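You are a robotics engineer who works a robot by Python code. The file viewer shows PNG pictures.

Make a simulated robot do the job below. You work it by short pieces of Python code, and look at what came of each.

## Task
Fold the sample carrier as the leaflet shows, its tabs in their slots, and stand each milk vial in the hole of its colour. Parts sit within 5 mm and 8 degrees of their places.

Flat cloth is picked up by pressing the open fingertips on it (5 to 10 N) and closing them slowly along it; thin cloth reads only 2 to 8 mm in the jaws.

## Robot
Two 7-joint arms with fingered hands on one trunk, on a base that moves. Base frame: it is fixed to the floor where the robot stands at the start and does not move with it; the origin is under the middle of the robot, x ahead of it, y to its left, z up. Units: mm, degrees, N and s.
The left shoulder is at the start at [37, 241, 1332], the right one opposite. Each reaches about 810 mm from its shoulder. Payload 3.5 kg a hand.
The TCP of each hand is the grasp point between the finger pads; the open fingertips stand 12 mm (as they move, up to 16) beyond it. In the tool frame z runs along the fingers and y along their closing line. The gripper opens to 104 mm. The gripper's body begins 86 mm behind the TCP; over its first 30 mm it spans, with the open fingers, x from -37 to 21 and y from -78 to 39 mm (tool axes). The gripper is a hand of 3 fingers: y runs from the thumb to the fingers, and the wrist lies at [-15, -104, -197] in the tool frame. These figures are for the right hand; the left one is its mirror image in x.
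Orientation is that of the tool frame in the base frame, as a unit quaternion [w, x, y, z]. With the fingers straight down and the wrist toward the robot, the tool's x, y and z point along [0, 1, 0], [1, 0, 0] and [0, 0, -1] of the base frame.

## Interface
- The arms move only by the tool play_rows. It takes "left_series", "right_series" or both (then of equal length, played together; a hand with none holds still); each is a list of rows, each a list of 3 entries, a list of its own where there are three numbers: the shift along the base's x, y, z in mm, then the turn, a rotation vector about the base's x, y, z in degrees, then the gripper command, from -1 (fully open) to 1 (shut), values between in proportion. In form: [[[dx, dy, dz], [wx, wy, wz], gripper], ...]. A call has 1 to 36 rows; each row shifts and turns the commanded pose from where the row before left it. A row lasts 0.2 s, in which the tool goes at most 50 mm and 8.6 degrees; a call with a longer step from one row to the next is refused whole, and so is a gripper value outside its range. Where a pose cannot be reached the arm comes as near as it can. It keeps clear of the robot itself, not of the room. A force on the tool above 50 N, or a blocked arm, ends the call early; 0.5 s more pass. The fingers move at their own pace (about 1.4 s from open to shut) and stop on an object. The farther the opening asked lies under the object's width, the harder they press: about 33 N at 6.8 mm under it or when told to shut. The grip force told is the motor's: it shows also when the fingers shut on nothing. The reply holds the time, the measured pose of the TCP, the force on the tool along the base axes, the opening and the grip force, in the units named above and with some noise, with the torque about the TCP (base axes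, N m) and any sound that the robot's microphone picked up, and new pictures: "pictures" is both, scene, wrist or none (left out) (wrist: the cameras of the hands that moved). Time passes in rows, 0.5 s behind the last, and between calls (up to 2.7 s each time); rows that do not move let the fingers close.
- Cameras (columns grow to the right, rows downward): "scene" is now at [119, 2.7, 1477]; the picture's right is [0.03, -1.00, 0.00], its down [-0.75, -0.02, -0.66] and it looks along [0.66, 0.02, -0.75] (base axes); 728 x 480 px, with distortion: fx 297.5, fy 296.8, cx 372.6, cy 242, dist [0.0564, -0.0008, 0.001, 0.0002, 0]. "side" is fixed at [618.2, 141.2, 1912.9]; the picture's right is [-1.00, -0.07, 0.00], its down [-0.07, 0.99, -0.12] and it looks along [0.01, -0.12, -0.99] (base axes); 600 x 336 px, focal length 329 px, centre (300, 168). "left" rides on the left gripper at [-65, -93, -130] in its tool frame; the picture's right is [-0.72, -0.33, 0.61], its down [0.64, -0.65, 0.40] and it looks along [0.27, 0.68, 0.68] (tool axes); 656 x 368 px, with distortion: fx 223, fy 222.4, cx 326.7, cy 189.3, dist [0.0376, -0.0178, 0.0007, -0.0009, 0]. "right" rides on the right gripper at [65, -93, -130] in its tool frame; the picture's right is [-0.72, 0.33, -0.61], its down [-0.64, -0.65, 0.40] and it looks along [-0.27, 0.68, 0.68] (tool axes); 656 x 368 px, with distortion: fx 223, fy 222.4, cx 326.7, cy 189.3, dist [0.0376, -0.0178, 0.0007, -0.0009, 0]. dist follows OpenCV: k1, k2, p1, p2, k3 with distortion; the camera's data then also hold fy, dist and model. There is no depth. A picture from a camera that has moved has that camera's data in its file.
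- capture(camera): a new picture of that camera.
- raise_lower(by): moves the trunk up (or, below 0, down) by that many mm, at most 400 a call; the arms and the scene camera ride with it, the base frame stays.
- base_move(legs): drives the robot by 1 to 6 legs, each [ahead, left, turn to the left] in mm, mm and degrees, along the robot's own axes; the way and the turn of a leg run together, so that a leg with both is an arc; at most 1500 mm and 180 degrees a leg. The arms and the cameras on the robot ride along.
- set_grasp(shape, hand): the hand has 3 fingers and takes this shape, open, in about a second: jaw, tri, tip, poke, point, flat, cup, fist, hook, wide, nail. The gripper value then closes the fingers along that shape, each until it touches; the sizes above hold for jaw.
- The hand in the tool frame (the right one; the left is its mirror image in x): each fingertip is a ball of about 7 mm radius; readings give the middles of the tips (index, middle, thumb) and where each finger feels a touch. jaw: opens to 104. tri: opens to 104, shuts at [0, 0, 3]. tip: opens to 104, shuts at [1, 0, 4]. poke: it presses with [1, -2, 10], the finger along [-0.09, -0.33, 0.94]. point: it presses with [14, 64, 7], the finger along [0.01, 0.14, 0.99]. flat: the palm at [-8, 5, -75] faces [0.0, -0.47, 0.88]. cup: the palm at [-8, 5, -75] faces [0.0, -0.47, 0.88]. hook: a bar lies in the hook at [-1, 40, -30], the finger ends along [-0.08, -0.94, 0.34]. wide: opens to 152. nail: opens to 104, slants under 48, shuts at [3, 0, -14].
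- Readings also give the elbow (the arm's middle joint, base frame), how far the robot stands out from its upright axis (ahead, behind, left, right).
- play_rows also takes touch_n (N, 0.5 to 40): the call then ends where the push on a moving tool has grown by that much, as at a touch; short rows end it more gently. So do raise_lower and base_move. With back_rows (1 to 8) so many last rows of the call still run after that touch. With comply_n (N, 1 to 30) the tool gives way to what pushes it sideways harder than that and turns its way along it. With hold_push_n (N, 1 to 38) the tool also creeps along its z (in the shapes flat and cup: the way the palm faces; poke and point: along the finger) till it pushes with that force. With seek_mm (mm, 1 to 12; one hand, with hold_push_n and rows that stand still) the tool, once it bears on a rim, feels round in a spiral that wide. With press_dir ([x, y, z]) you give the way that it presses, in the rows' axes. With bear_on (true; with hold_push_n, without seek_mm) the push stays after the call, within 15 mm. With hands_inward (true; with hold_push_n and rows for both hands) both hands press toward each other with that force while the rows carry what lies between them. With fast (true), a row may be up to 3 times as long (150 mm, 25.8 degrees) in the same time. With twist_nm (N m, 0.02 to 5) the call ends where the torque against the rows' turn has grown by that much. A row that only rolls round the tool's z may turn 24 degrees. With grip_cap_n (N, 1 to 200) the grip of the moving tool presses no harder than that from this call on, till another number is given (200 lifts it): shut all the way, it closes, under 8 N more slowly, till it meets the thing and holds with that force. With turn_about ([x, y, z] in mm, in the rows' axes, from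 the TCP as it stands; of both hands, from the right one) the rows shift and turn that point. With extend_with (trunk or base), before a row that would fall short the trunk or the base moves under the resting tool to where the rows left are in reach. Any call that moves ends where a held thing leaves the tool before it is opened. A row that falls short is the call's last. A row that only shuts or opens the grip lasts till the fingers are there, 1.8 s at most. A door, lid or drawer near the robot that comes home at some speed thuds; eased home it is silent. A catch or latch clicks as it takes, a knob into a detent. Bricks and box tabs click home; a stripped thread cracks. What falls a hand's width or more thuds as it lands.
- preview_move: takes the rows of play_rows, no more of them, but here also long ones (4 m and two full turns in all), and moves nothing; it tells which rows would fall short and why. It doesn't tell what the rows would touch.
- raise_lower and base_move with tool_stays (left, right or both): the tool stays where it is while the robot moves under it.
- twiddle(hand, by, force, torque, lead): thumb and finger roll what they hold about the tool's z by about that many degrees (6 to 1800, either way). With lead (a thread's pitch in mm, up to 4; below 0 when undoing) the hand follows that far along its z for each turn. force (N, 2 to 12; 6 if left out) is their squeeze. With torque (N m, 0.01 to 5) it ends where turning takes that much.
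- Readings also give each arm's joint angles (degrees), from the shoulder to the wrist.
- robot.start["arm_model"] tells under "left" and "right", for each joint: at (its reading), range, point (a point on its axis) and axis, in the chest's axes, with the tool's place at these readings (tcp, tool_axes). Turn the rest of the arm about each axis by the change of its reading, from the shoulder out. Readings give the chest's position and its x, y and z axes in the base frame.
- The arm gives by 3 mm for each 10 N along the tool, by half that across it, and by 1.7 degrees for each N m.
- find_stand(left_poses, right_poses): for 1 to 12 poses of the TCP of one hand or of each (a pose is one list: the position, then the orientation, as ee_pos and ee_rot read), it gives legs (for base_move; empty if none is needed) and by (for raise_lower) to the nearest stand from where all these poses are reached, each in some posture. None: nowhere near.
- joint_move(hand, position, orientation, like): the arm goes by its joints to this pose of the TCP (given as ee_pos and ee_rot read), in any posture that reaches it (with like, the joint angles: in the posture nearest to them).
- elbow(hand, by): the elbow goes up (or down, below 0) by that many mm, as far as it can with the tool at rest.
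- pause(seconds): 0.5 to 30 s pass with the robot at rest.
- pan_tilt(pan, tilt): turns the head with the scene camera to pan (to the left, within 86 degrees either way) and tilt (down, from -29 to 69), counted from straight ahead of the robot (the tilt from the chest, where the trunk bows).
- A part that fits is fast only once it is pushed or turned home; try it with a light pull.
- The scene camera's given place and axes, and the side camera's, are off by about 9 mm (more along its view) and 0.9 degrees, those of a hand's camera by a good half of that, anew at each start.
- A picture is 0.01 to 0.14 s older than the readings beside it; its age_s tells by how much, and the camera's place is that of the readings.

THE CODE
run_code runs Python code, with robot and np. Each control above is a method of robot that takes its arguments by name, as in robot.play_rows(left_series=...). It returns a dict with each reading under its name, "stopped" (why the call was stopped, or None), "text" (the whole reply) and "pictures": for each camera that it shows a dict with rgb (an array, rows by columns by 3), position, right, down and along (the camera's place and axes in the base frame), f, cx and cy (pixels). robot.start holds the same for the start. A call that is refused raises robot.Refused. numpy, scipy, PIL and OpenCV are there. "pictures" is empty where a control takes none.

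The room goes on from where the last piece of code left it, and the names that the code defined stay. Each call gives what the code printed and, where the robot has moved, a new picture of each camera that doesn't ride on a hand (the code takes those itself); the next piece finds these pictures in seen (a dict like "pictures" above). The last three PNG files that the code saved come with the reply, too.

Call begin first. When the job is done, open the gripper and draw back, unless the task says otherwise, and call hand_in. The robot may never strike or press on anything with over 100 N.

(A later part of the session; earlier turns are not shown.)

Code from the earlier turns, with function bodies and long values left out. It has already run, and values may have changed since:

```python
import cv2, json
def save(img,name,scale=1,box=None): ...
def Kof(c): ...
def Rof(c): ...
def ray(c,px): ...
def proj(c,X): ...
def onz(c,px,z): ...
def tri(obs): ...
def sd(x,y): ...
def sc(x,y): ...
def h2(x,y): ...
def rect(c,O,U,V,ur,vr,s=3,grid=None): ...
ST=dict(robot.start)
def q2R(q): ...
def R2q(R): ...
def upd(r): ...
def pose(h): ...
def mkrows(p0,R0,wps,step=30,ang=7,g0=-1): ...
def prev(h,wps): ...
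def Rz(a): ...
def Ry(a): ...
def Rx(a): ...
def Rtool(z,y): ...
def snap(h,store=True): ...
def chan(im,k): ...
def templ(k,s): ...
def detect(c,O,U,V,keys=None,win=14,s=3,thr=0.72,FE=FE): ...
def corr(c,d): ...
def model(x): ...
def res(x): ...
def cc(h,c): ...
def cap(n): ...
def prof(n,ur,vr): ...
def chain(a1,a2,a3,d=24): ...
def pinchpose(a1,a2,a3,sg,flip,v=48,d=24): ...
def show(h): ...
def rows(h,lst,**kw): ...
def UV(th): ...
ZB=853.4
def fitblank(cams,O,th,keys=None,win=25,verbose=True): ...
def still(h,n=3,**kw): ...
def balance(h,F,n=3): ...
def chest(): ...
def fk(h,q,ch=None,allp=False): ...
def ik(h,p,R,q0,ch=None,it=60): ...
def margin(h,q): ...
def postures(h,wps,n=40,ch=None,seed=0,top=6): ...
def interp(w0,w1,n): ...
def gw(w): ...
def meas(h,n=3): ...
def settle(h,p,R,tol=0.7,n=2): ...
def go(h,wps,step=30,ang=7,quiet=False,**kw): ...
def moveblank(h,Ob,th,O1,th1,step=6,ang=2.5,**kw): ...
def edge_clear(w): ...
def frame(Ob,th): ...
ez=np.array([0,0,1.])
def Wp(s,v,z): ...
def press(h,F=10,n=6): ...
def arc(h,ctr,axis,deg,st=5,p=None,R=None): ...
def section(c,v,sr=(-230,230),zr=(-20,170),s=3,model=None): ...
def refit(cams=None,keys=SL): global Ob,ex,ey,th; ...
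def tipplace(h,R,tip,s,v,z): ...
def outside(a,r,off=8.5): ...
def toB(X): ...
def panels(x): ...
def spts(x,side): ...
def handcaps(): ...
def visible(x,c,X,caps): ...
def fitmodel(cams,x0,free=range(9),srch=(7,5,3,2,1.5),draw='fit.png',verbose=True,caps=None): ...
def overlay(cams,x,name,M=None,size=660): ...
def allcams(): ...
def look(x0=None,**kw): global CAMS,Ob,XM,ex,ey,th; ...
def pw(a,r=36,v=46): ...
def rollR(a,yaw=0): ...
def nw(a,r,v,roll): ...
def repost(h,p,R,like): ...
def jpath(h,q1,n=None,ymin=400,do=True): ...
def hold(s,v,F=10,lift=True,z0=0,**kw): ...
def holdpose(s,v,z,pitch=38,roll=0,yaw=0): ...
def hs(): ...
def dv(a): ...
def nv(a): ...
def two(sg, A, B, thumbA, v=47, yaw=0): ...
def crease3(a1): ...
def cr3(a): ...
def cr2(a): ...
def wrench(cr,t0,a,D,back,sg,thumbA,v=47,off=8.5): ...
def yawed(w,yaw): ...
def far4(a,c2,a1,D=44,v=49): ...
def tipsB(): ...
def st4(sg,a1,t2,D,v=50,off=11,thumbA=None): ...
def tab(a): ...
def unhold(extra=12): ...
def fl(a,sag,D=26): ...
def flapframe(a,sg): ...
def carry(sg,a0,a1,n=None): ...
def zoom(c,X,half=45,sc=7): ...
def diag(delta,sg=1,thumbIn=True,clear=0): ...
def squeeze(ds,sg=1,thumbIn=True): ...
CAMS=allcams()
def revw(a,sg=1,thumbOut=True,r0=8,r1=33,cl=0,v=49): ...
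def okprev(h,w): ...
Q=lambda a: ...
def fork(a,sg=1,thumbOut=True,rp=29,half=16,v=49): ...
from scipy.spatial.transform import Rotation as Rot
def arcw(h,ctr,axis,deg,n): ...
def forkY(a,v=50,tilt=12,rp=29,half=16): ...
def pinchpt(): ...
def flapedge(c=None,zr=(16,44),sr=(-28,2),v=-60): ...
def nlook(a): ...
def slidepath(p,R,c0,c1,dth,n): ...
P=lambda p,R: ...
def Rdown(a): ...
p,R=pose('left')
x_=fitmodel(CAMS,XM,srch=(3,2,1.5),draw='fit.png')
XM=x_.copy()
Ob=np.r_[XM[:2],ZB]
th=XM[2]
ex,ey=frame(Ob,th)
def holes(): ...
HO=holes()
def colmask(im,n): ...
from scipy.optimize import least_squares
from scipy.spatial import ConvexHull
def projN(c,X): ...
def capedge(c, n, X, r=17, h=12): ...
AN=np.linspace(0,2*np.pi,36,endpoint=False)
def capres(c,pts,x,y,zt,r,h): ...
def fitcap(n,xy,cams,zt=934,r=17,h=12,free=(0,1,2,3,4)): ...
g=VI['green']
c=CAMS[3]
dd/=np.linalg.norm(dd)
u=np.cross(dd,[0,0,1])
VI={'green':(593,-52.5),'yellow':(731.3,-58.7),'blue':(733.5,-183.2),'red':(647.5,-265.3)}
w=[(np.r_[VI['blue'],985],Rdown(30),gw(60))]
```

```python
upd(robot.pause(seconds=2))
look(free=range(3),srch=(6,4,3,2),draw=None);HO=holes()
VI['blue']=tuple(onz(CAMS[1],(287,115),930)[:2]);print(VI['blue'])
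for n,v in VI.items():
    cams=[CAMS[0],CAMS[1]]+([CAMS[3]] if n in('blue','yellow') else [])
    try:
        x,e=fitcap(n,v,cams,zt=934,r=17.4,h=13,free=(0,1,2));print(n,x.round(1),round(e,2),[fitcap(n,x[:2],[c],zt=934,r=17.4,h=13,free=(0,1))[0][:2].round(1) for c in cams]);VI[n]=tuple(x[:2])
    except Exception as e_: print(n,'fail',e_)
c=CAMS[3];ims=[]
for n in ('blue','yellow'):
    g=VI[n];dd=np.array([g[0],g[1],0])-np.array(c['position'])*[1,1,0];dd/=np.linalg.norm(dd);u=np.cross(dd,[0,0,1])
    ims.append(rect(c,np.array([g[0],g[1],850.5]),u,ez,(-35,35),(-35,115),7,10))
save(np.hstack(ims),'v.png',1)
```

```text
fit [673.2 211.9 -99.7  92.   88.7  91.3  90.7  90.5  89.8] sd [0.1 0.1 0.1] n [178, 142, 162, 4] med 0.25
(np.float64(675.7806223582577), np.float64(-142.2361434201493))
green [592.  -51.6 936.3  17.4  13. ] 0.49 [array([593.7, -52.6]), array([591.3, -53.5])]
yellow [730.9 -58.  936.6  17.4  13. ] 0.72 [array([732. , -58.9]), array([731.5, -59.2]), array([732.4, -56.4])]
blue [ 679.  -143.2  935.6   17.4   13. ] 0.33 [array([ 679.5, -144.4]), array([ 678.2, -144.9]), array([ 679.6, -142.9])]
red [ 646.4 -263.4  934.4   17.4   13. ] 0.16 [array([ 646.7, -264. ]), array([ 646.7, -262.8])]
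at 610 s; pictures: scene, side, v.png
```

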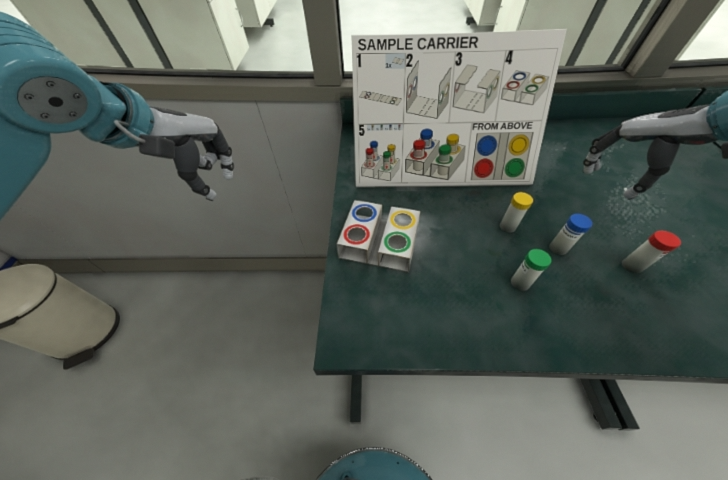

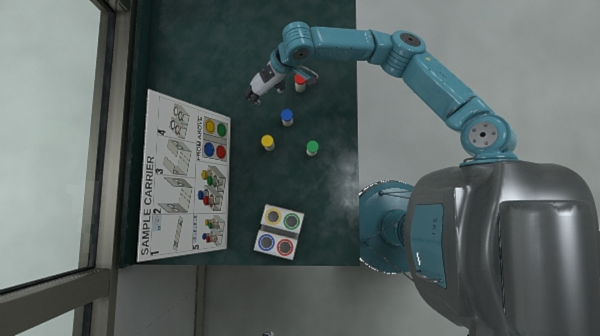

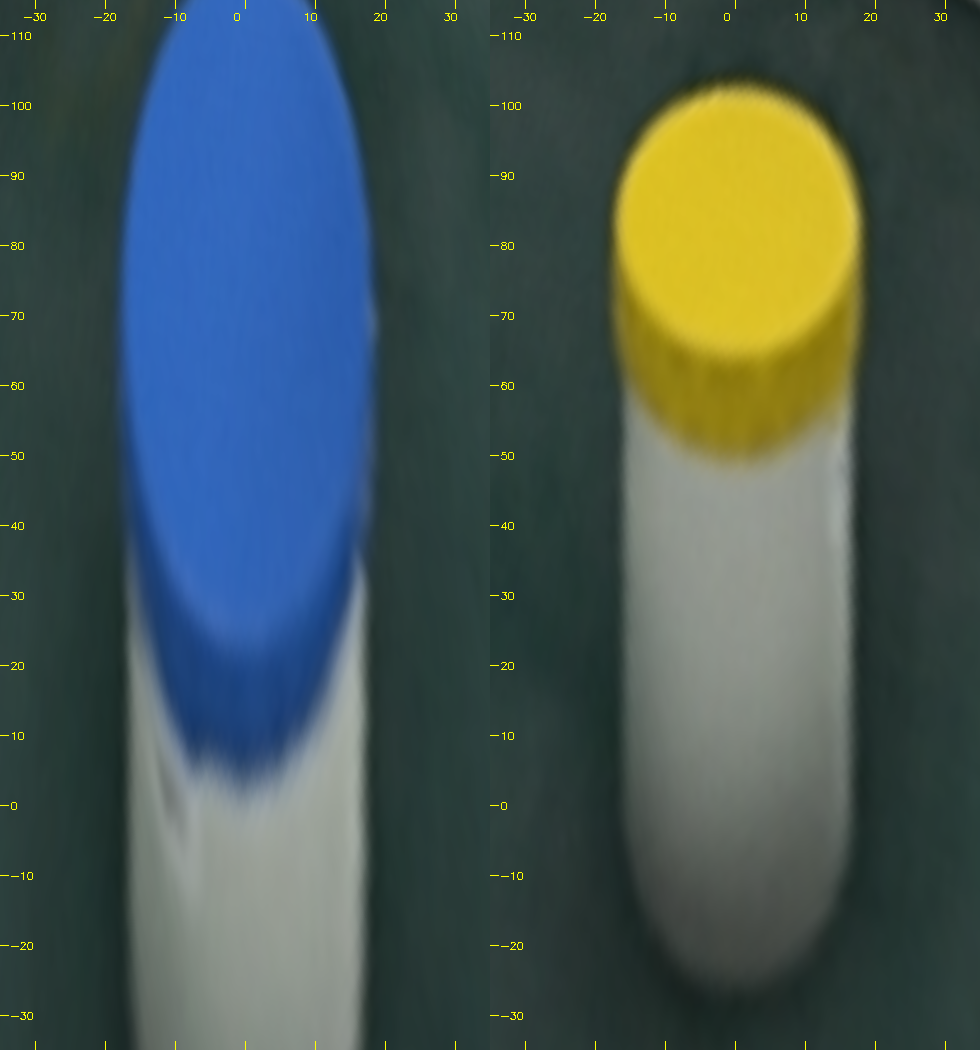

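```python
RL=Rdown(-45)@Rx(-12);wl=[(np.array([720,405,930.]),RL)]
print(RL[:,2].round(2));assert okprev('left',wl);go('left',wl,step=25)
def hover(n,yaw=30):
    R=Rdown(yaw);p=np.r_[VI[n],975]+R@[2,0,0];p0,_=pose('right')
    w=([(np.r_[p0[:2],1030],pose('right')[1]),(np.r_[p[:2],1030],R,gw(60))] if np.linalg.norm(p0[:2]-p[:2])>150 else [])+[(p,R,gw(60))]
    assert okprev('right',[a[:2] for a in w]);go('right',w,step=35,quiet=True);still('right',2)
    cs=[cap('scene'),cap('side'),cap('right')];o=[]
    for c in cs:
        try: x,e=fitcap(n,VI[n],[c],zt=934.5,r=17.5,h=14,free=(0,1));o.append((x[:2].round(1),round(e,2)))
        except Exception: o.append(None)
    print(n,np.round(VI[n],1),o);save(cs[2]['rgb'],'r.png',2);return o
o=hover('blue')
c=cap('left');save(np.hstack([rect(c,HO['red'],ex,ey,(-30,30),(-30,30),10,10),rect(c,HO['blue'],ex,ey,(-30,30),(-30,30),10,10)]),'h.png',1);save(c['rgb'],'l.png',2)
```

```text
[ 0.15 -0.15 -0.98]
left t 611.8 p [718.3 407.7 930.1] F [ 0.7  0.8 -0.5] T [0.04, 0.01, -0.01] w 33.0 gf 0.0 J [ 52  36 -36  86  70 -61 -23] elb [ 368  610 1038] stop None
right t 613.3 p [ 677.  -139.8  977.9] F [0.4 0.5 0.3] T [0.01, -0.02, 0.0] w 60.0 gf 0.2 J [ 46  64 -28 102  74 -69  -3] elb [ 341 -305 1104] stop None
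blue [ 679.  -143.2] [(array([ 679.4, -144.2]), np.float64(0.21)), (array([ 676.8, -143.9]), np.float64(0.29)), (array([ 678.6, -143.7]), np.float64(0.44))]
at 613 s; pictures: scene, side, r.png, h.png, l.png
```

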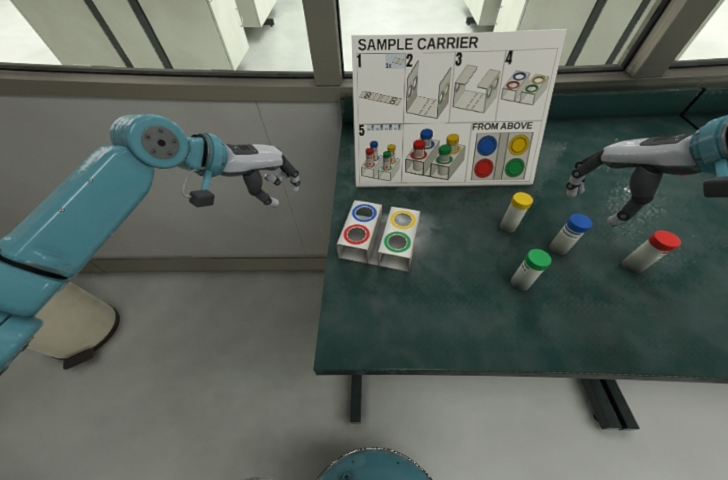

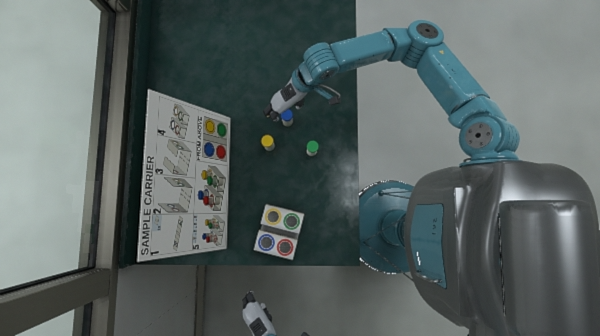

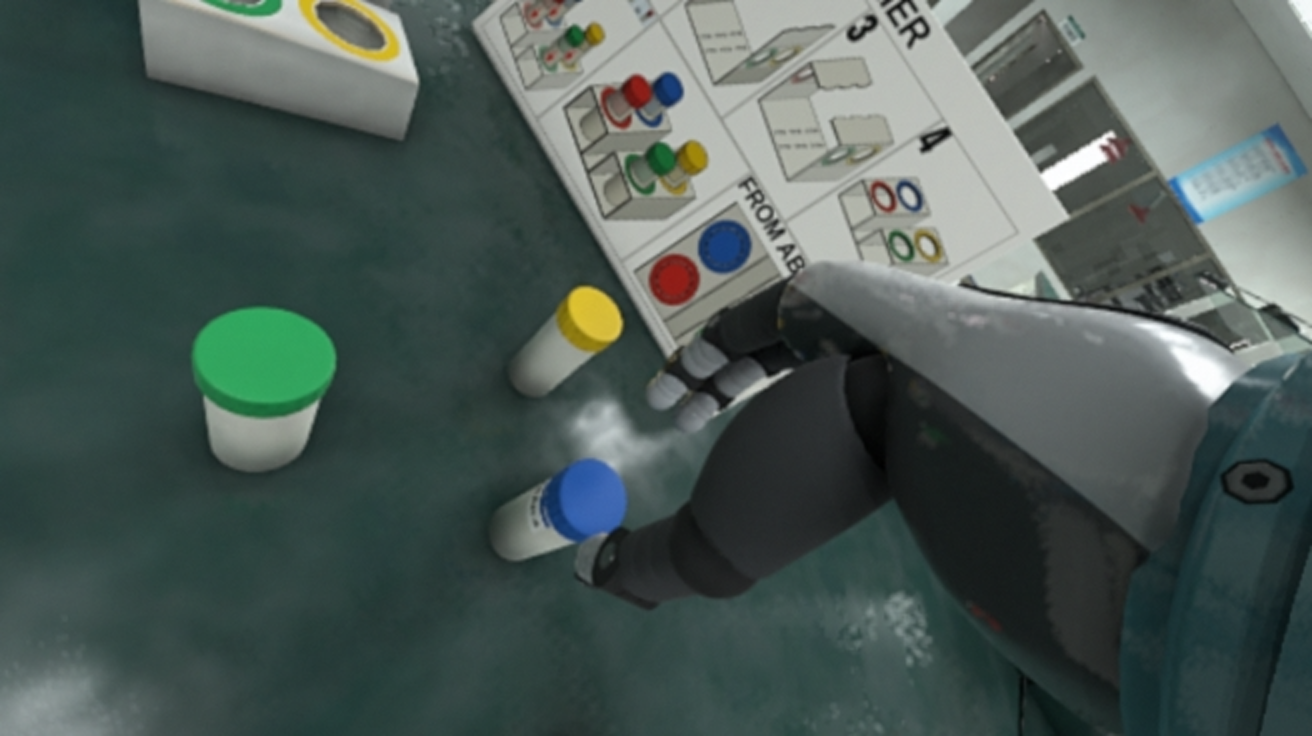

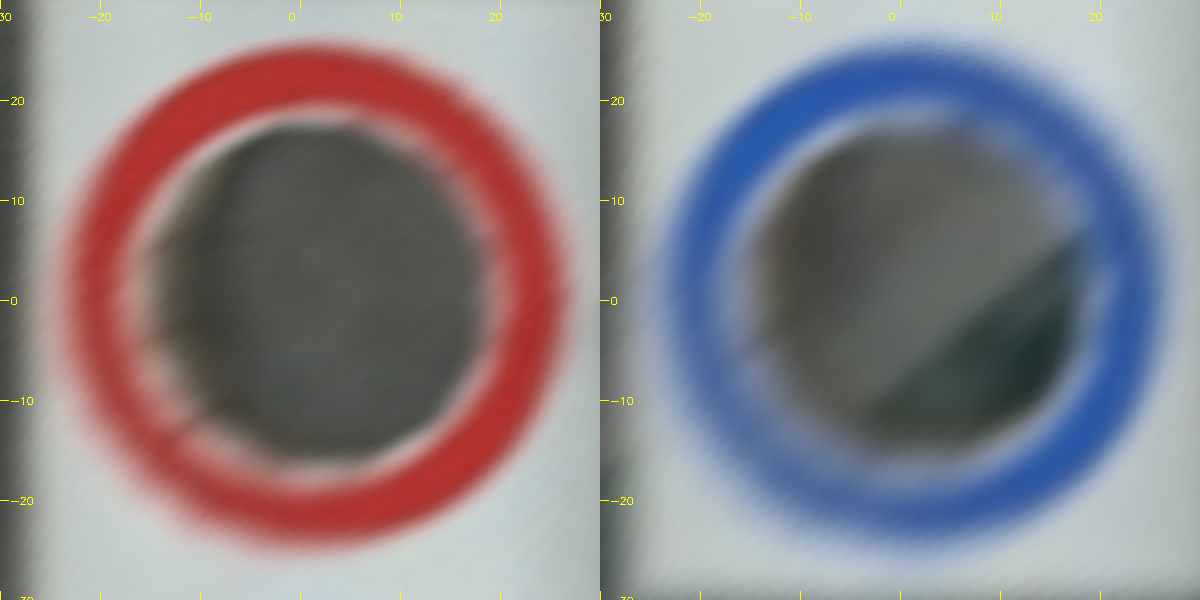

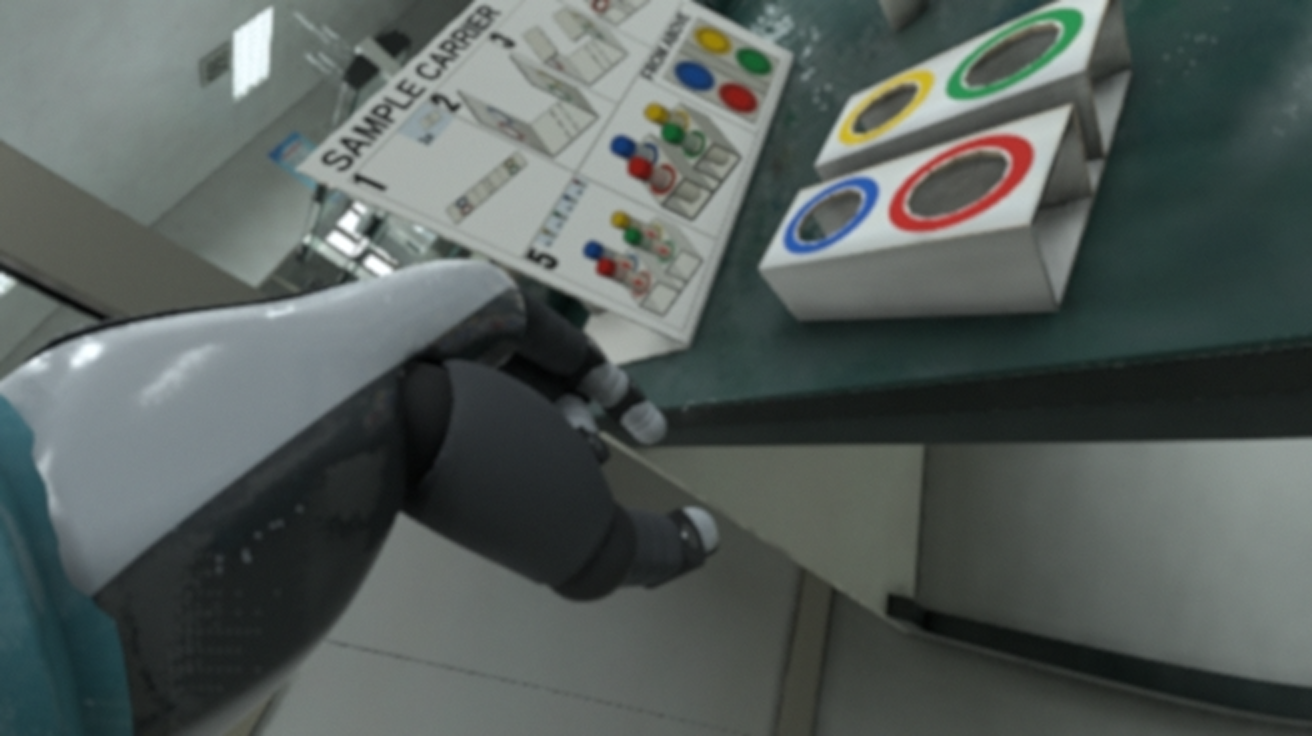

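```python
def pick(n,xy,yaw=30,zg=913.5):
    R=Rdown(yaw);p=np.r_[xy,zg]+R@[2,0,0]
    r=go('right',[(p+[0,0,32],R)],step=12,quiet=True)
    r=go('right',[(p,R)],step=6,touch_n=2)
    if r['stopped']: return False
    q,_=pose('right')
    if np.linalg.norm(q-p)>1.6: go('right',[(p,R)],step=6,quiet=True)
    rows('right',[[[0,0,0],[0,0,0],1]]*3,grip_cap_n=10);print(ST['right_fingertips'])
    global PG
    PG=pose('right')
    if not 22<ST['right_gripper_width']<38: return False
    go('right',[(PG[0]+[0,0,12],R)],step=4,quiet=True)
    go('right',[(PG[0]+[0,0,115],R)],step=18);return True
VI['blue']=(678.8,-143.8)
print(pick('blue',VI['blue']))
c=cap('right');save(c['rgb'],'r.png',2)
```

```text
right t 616.0 p [ 679.2 -141.4  916.3] F [-0.4 -0.2 -0.1] T [0.02, -0.01, 0.01] w 60.0 gf 0.1 J [ 38  63 -30  99  71 -61  -5] elb [ 334 -303 1084] stop None
right t 619.2 p [ 677.7 -142.5  912. ] F [-0.8 -0.4 -0.2] T [-0.03, -0.02, 0.0] w 23.0 gf 9.0 J [ 38  63 -30  98  72 -60  -6] elb [ 334 -303 1084] stop None
[[6.4, 18.6, 4.0], [-11.7, 18.0, 3.9], [0.4, -22.2, 2.9]]
right t 621.8 p [ 678.7 -142.6 1027.1] F [-0.2  0.  -0.7] T [0.04, 0.02, 0.03] w 23.3 gf 10.4 J [ 52  64 -27 102  77 -77  -2] elb [ 354 -303 1121] stop None
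True
at 622 s; pictures: scene, side, r.png
```

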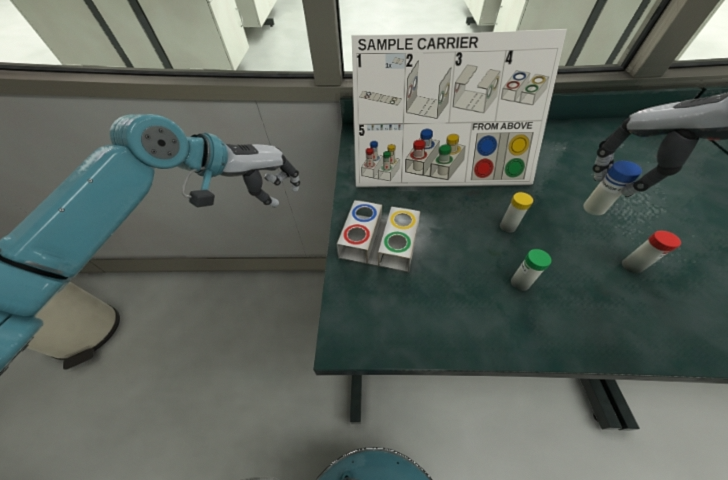

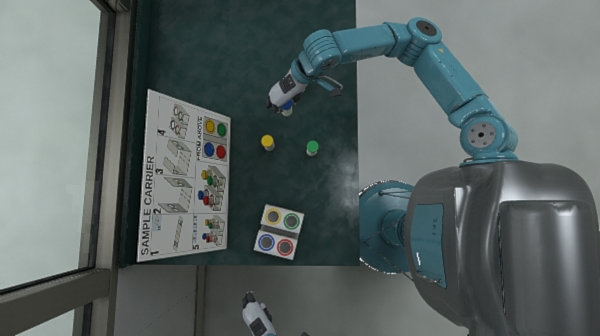

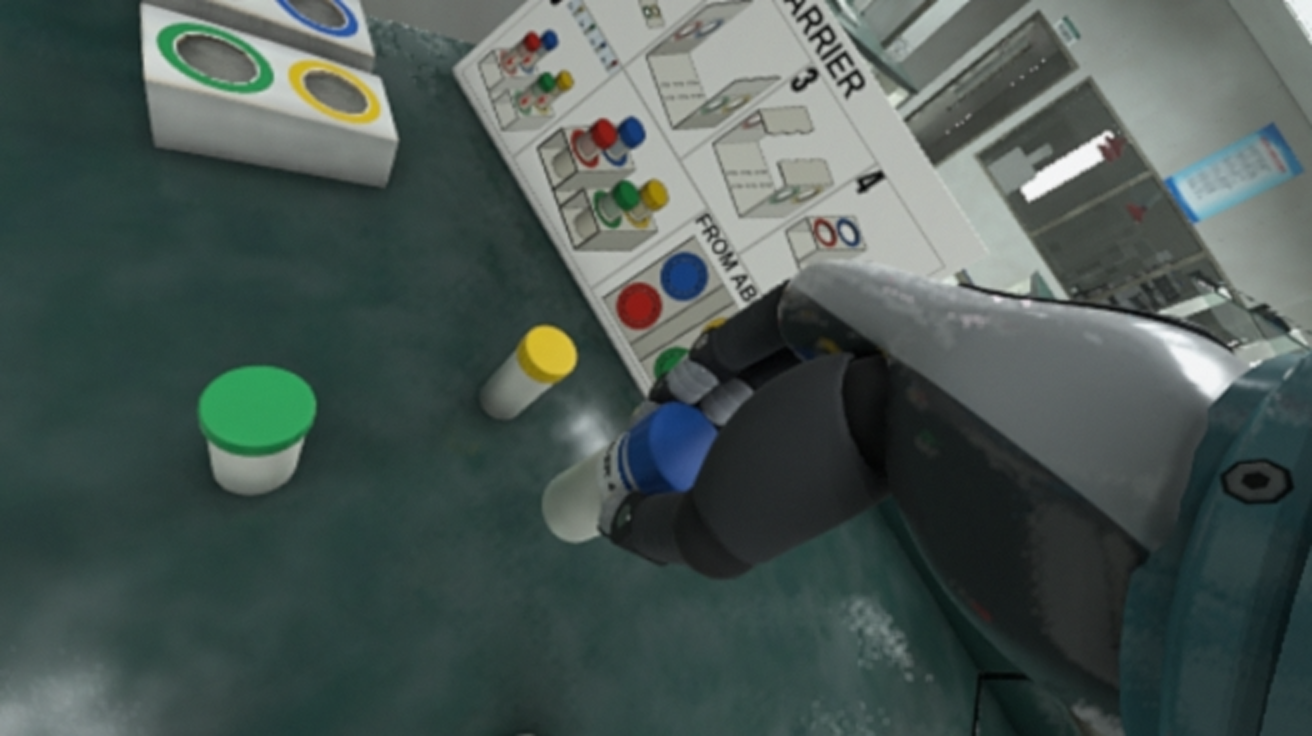

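```python
def over(n,yaw=70,gap=10,off=(-2,-1.5)):
    global DB
    DB=PG[0][2]-850.5;R=Rdown(yaw);p=HO[n]+[0,0,DB+gap]-R@np.array([off[0],off[1],0])
    w=[(np.r_[p[:2],1027],R),(p,R)];assert okprev('right',w)
    go('right',w[:1],step=28,ang=5,quiet=True);go('right',w[1:],step=12,touch_n=2,quiet=True);still('right',2)
def aim(n,zr=(-30,80),names=('scene','left','right')):
    ims=[];global AC,AU
    AC=[cap(k) for k in names];AU=[]
    for c in AC:
        dd=(HO[n]-np.array(c['position']))*[1,1,0];dd/=np.linalg.norm(dd);u=np.cross(dd,[0,0,1]);AU.append(u)
        im=rect(c,HO[n],u,ez,(-32,32),zr,7,10).copy()
        for s in (-16,16): im[::6,int((s+32)*7)]=(255,0,255)
        ims.append(im)
    print('u',[u[:2].round(2) for u in AU]);save(np.hstack(ims),'aim.png',1)
over('blue');aim('blue')
```

```text
right t 628.5 p [708.4 249.2 967.8] F [-0.4 -0.4 -0.2] T [0.0, 0.02, 0.03] w 21.0 gf 9.7 J [ 72   8 -52  70  64 -75 -19] elb [ 498  -45 1088] stop None
u [array([ 0.12, -0.99]), array([-0.86, -0.51]), array([ 0.57, -0.82])]
at 629 s; pictures: scene, side, aim.png
```

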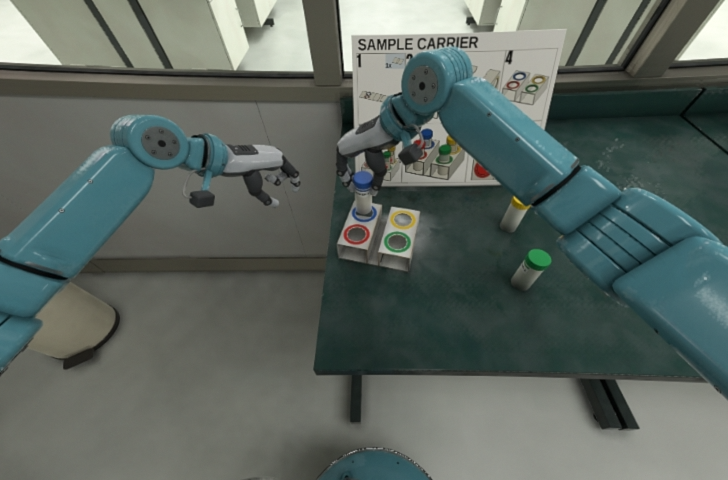

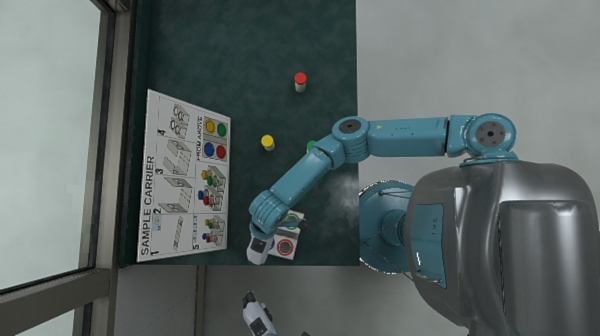

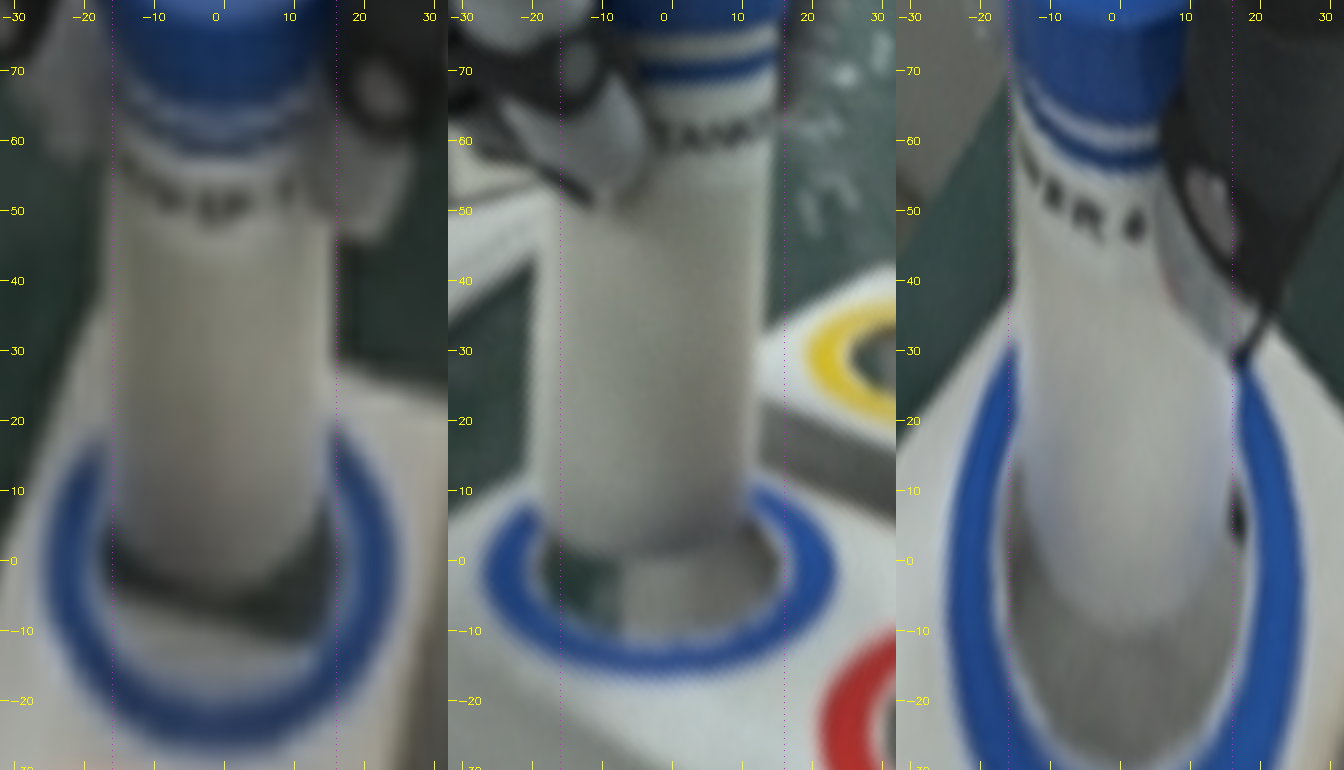

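```python
def adjust(d=(0,0),tilt=(0,0),dz=0):
    # d: shift of the TCP; tilt: lean of the vial's axis (xy, degrees) to be taken out
    p,R=pose('right');t=np.array([tilt[0],tilt[1],0.]);Q=Rot.from_rotvec(np.cross(np.radians(t),ez)).as_matrix()
    go('right',[(p+[d[0],d[1],dz],Q@R)],step=2,ang=1,touch_n=1.5,quiet=True);still('right',2)
adjust(tilt=2.4*AU[1][:2],dz=-3);aim('blue')
```

```text
right t 630.1 p [707.2 247.3 964.7] F [1.1 0.2 0.4] T [0.01, 0.0, -0.02] w 22.4 gf 10.2 J [ 73   6 -52  67  65 -76 -20] elb [ 498  -39 1093] stop None
u [array([ 0.12, -0.99]), array([-0.86, -0.51]), array([ 0.56, -0.83])]
at 630 s; pictures: scene, side, aim.png
```

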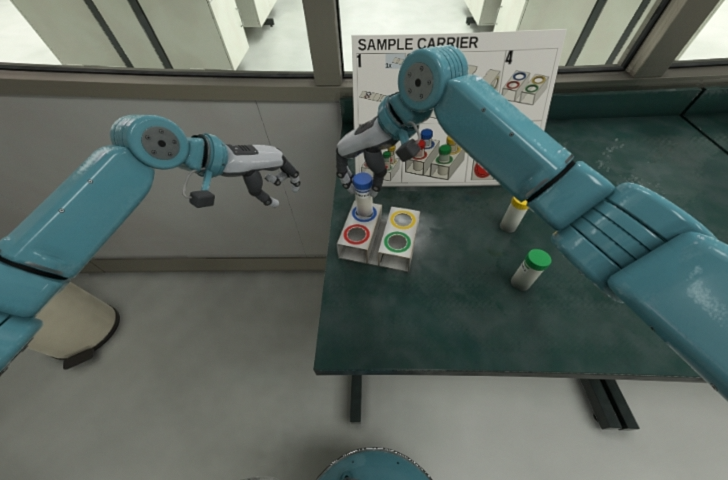

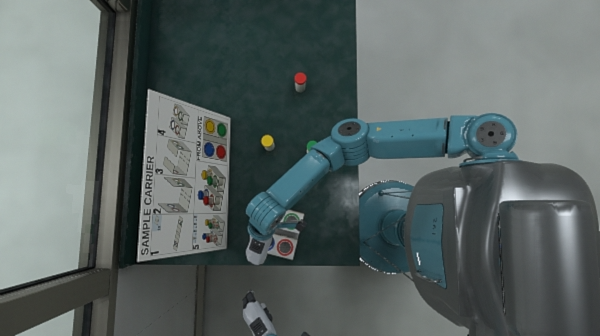

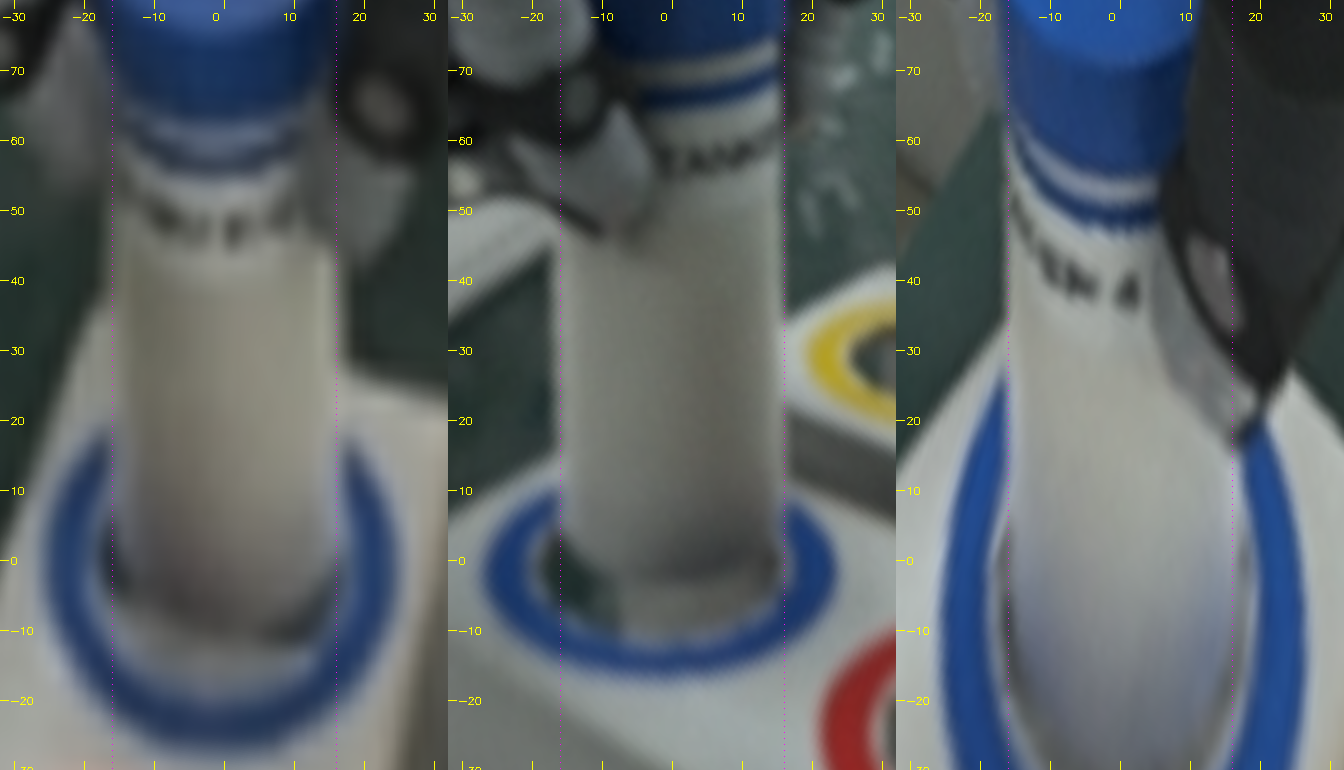

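```python
def sink(d=(0,0)):
    L=[[[d[0]/2,d[1]/2,-1.0],[0,0,0],1]]*2+[[[0,0,-1.5],[0,0,0],1]]*8
    r=rows('right',L,touch_n=2)
    if r['stopped']: print('foot at',round(pose('right')[0][2]-DB-ZB,1));return False
    h=pose('right')[0][2]-DB-ZB;n=int((h-5)/4)
    r=rows('right',[[[0,0,-4],[0,0,0],1]]*n+[[[0,0,-1],[0,0,0],1]]*14,touch_n=2.5)
    h=pose('right')[0][2]-DB-ZB;print('foot at',round(h,1));return h<2.5
print(sink((0.9,0.6)));aim('blue',zr=(-50,60))
```

```text
right t 632.5 p [708.1 248.7 950.9] F [ 0.  -0.6  0.1] T [-0.04, 0.0, -0.03] w 21.8 gf 9.4 J [ 72   6 -52  66  64 -75 -21] elb [ 500  -36 1087] stop None
   >> ["stopped in row 18 (right hand): the force on the tool changed by as much as was asked; the commanded pose now lies on the row's line, as far along as the tool got"]
right t 636.6 p [709.4 248.6 915.7] F [-0.1 -1.3  0.5] T [0.04, 0.01, -0.01] w 21.8 gf 9.7 J [ 69   6 -54  64  64 -70 -23] elb [ 492  -40 1072] stop stopped in row 18 (right hand): the force on the tool changed by as much as was asked; the commanded pose now lies on the row's line, as far along as the tool got
foot at 0.8
True
u [array([ 0.12, -0.99]), array([-0.86, -0.51]), array([ 0.58, -0.81])]
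at 637 s; pictures: scene, side, aim.png
```

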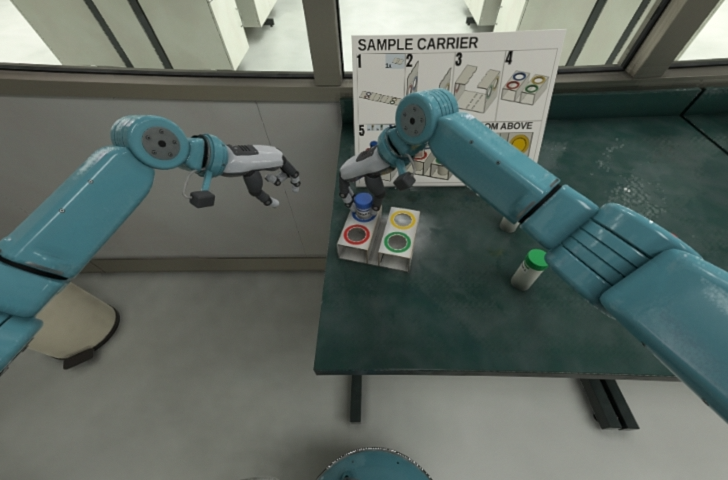

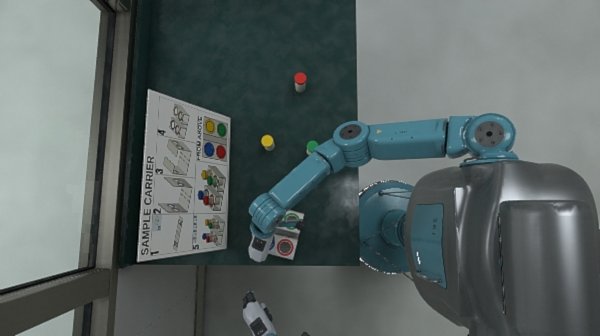

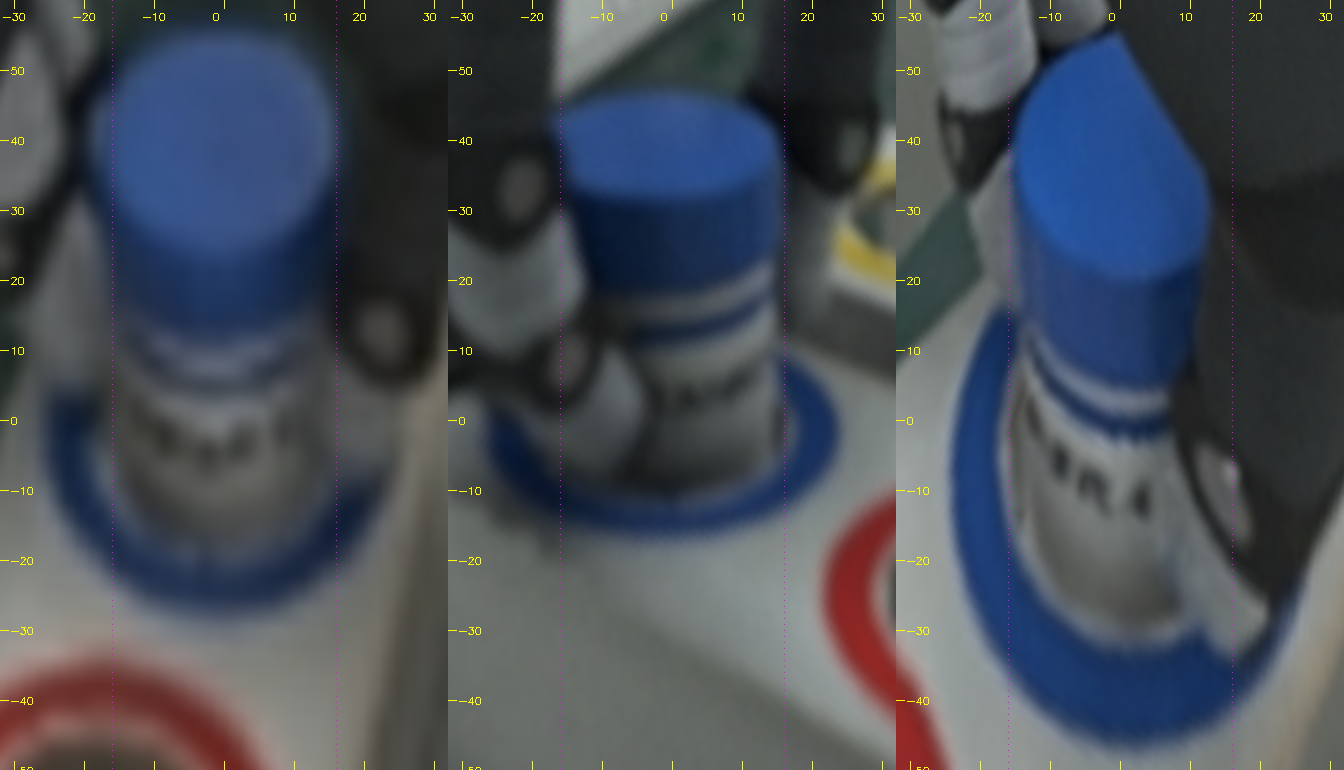

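```python
def release():
    rows('right',[[[0,0,0],[0,0,0],gw(48)]]*3)
    p,R=pose('right')
    r=go('right',[(p+[0,0,40],R)],step=7,touch_n=3,quiet=True)
    if r['stopped']: print('lift stopped');show('right');return False
    go('right',[(p+[0,0,112],R)],step=25);return True
if release():
    o=hover('red',yaw=30)
    look(free=range(3),srch=(4,3,2),draw=None);HO=holes()
    save(np.hstack([zoom(CAMS[0],Wp(0,0,40),60,5),zoom(CAMS[2],Wp(0,0,40),150,2)]),'z.png',1)
```

```text
right t 638.6 p [709.5 248.7 915.5] F [-0.3 -0.2 -0.5] T [0.02, -0.01, 0.0] w 44.8 gf 0.0 J [ 69   6 -54  64  64 -70 -23] elb [ 492  -40 1072] stop None
right t 641.6 p [ 709.6  250.2 1027.4] F [-1.3 -1.2 -0.2] T [0.03, -0.01, 0.02] w 44.8 gf 0.1 J [ 79   5 -50  66  67 -82 -17] elb [ 512  -31 1128] stop None
right t 646.1 p [ 646.2 -262.1  973.8] F [ 0.4  0.1 -0.5] T [-0.02, 0.04, -0.02] w 62.4 gf 0.0 J [ 28  79 -16  90  95 -61 -26] elb [ 285 -340 1151] stop None
red [ 646.4 -263.4] [(array([ 646.5, -264.1]), np.float64(0.27)), (array([ 645.1, -264. ]), np.float64(0.23)), (array([ 646.1, -263.4]), np.float64(0.39))]
fit [673.8 212.9 -99.5  92.   88.7  91.3  90.7  90.5  89.8] sd [0.1 0.1 0.1] n [170, 142, 164, 1] med 0.25
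at 646 s; pictures: scene, side, r.png, z.png
```

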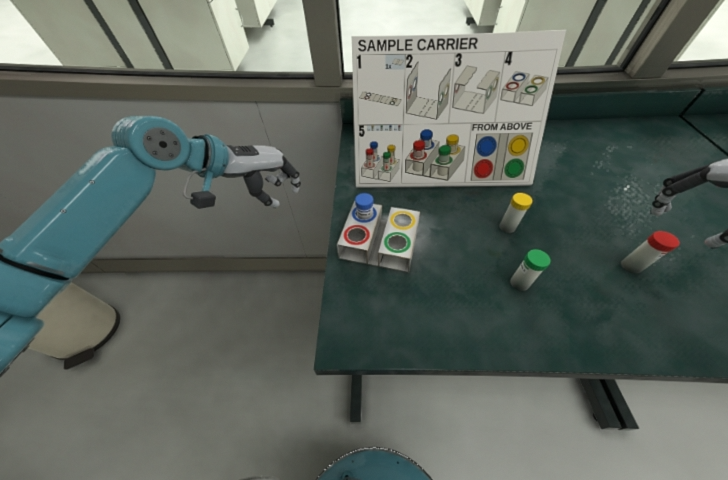

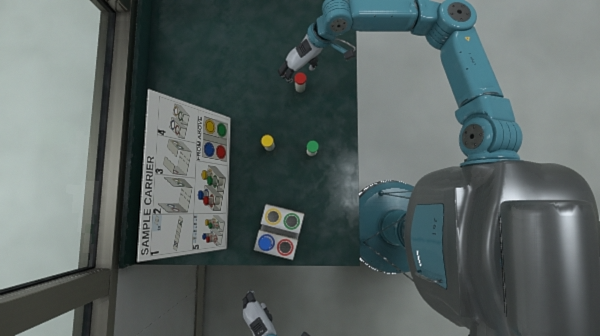

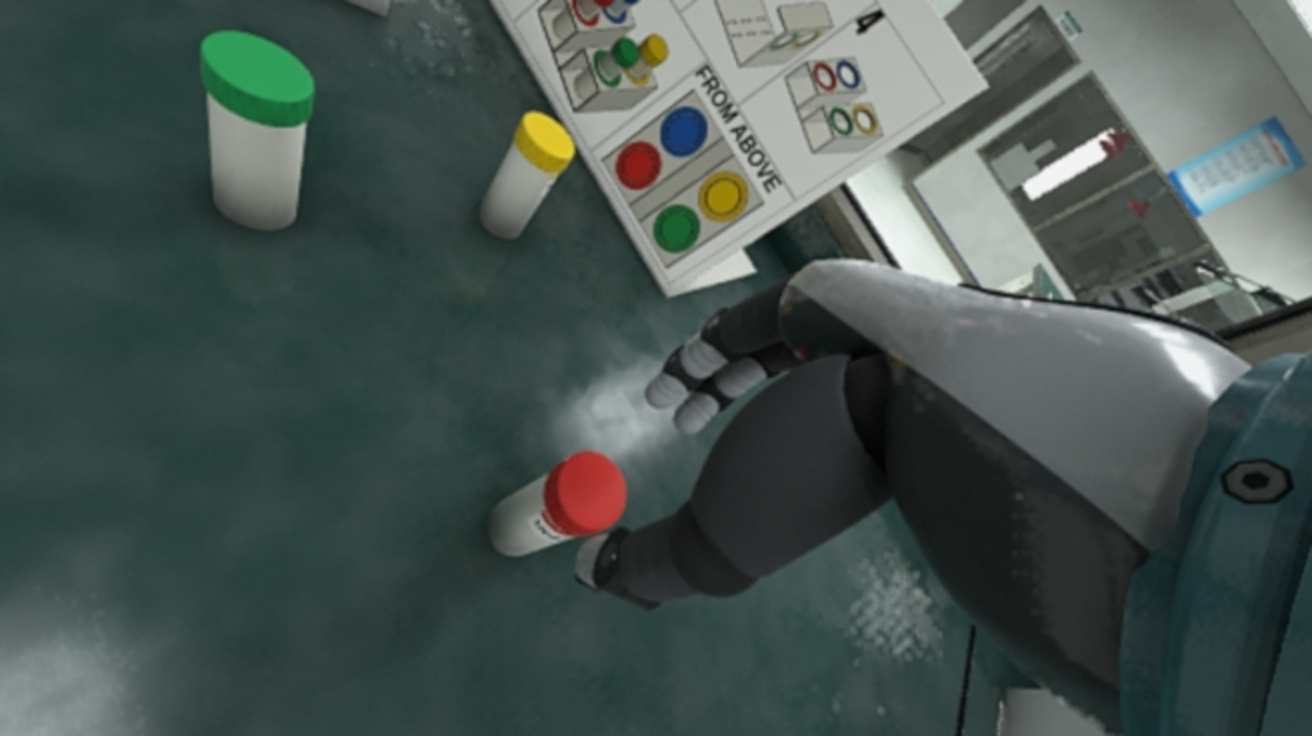

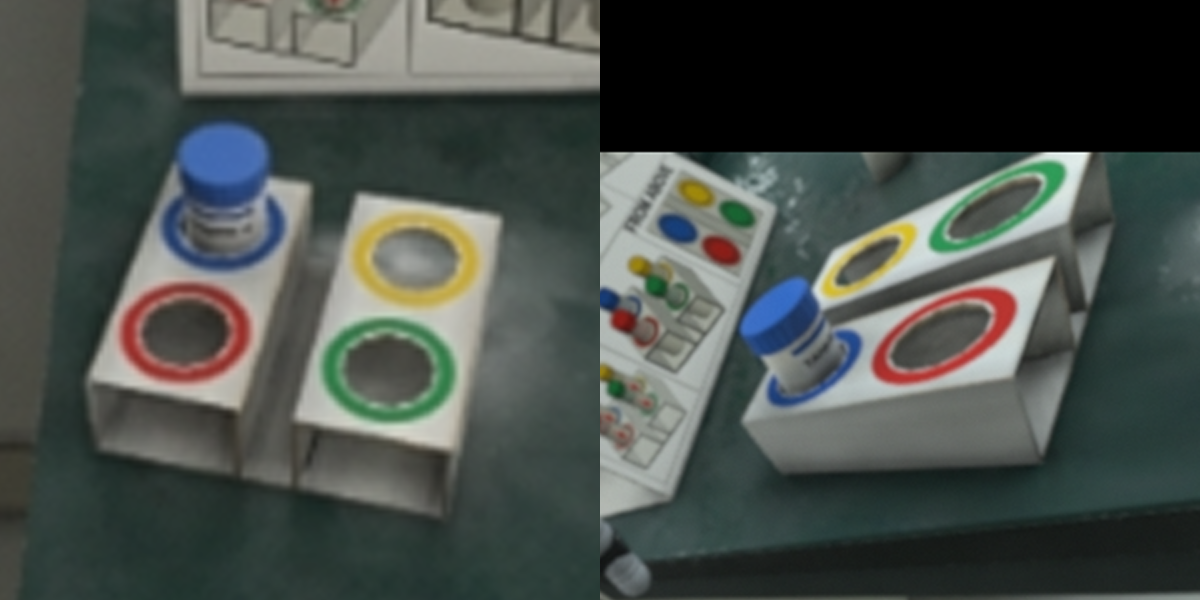

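```python
VI['red']=(646.2,-263.6)
if pick('red',VI['red']):
    over('red',yaw=75,gap=9);aim('red')
```

```text
right t 649.0 p [ 645.3 -262.9  913.1] F [0.3 0.1 0.2] T [0.0, 0.0, -0.01] w 62.4 gf 0.0 J [ 22  76 -18  89  93 -54 -29] elb [ 285 -333 1132] stop None
right t 651.3 p [ 645.3 -262.9  912.9] F [-0.1 -0.5  0. ] T [0.0, 0.0, 0.01] w 22.0 gf 8.0 J [ 22  76 -18  89  93 -54 -29] elb [ 285 -333 1132] stop None
[[6.2, 17.6, 3.7], [-11.4, 16.1, 4.5], [-0.2, -24.2, 2.7]]
at 651 s; pictures: scene, side
```

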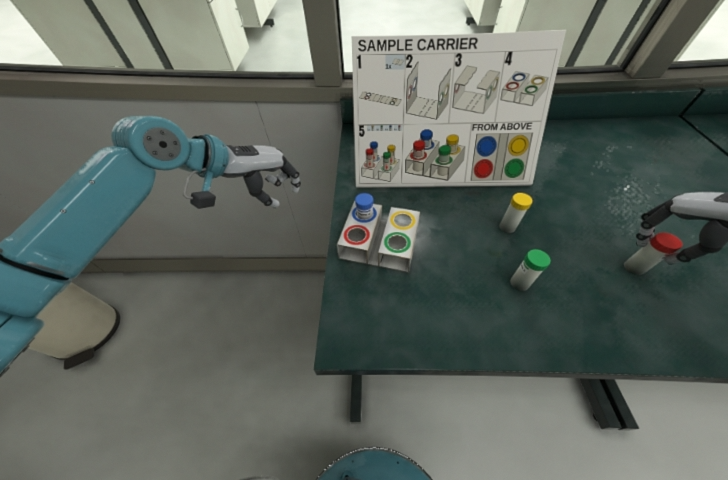

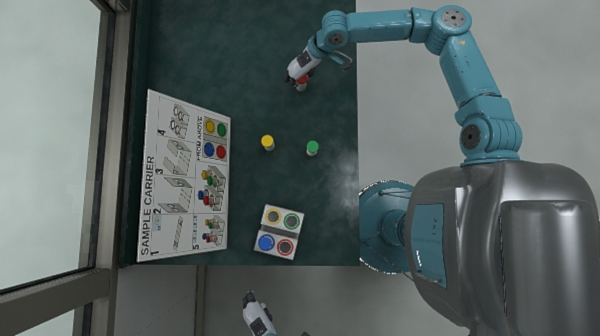

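```python
def lift():
    R=PG[1];go('right',[(PG[0]+[0,0,12],R)],step=4,quiet=True);go('right',[(PG[0]+[0,0,115],R)],step=18)
def inhand():
    f=np.array(ST['right_fingertips']);return (-2,((f[0,1]+f[1,1])/2+1.7+f[2,1])/2)
def pick(n,xy,yaw=30,zg=913.5):
    global PG
    R=Rdown(yaw);p=np.r_[xy,zg]+R@[2,0.5,0]
    r=go('right',[(p+[0,0,32],R)],step=12,quiet=True)
    r=go('right',[(p,R)],step=6,touch_n=2)
    if r['stopped']: return False
    rows('right',[[[0,0,0],[0,0,0],1]]*3,grip_cap_n=10);print(ST['right_fingertips']);PG=pose('right')
    if not 17<ST['right_gripper_width']<38: return False
    lift();return True
lift();print(inhand());over('red',yaw=75,gap=9,off=inhand());aim('red')
```

```text
right t 654.1 p [ 646.4 -263.4 1027.5] F [ 0.5  0.2 -0.2] T [0.01, -0.02, -0.02] w 21.1 gf 10.7 J [ 36  79 -15  91  95 -70 -23] elb [ 293 -338 1161] stop None
(-2, np.float64(-2.0749999999999993))
right t 661.5 p [651.7 262.2 966.2] F [-0.9  0.1 -0.5] T [0.0, 0.02, -0.01] w 20.6 gf 10.1 J [ 67  10 -53  84  64 -77 -14] elb [ 489  -59 1070] stop None
u [array([ 0.16, -0.99]), array([-0.95, -0.3 ]), array([ 0.63, -0.78])]
at 662 s; pictures: scene, side, aim.png
```

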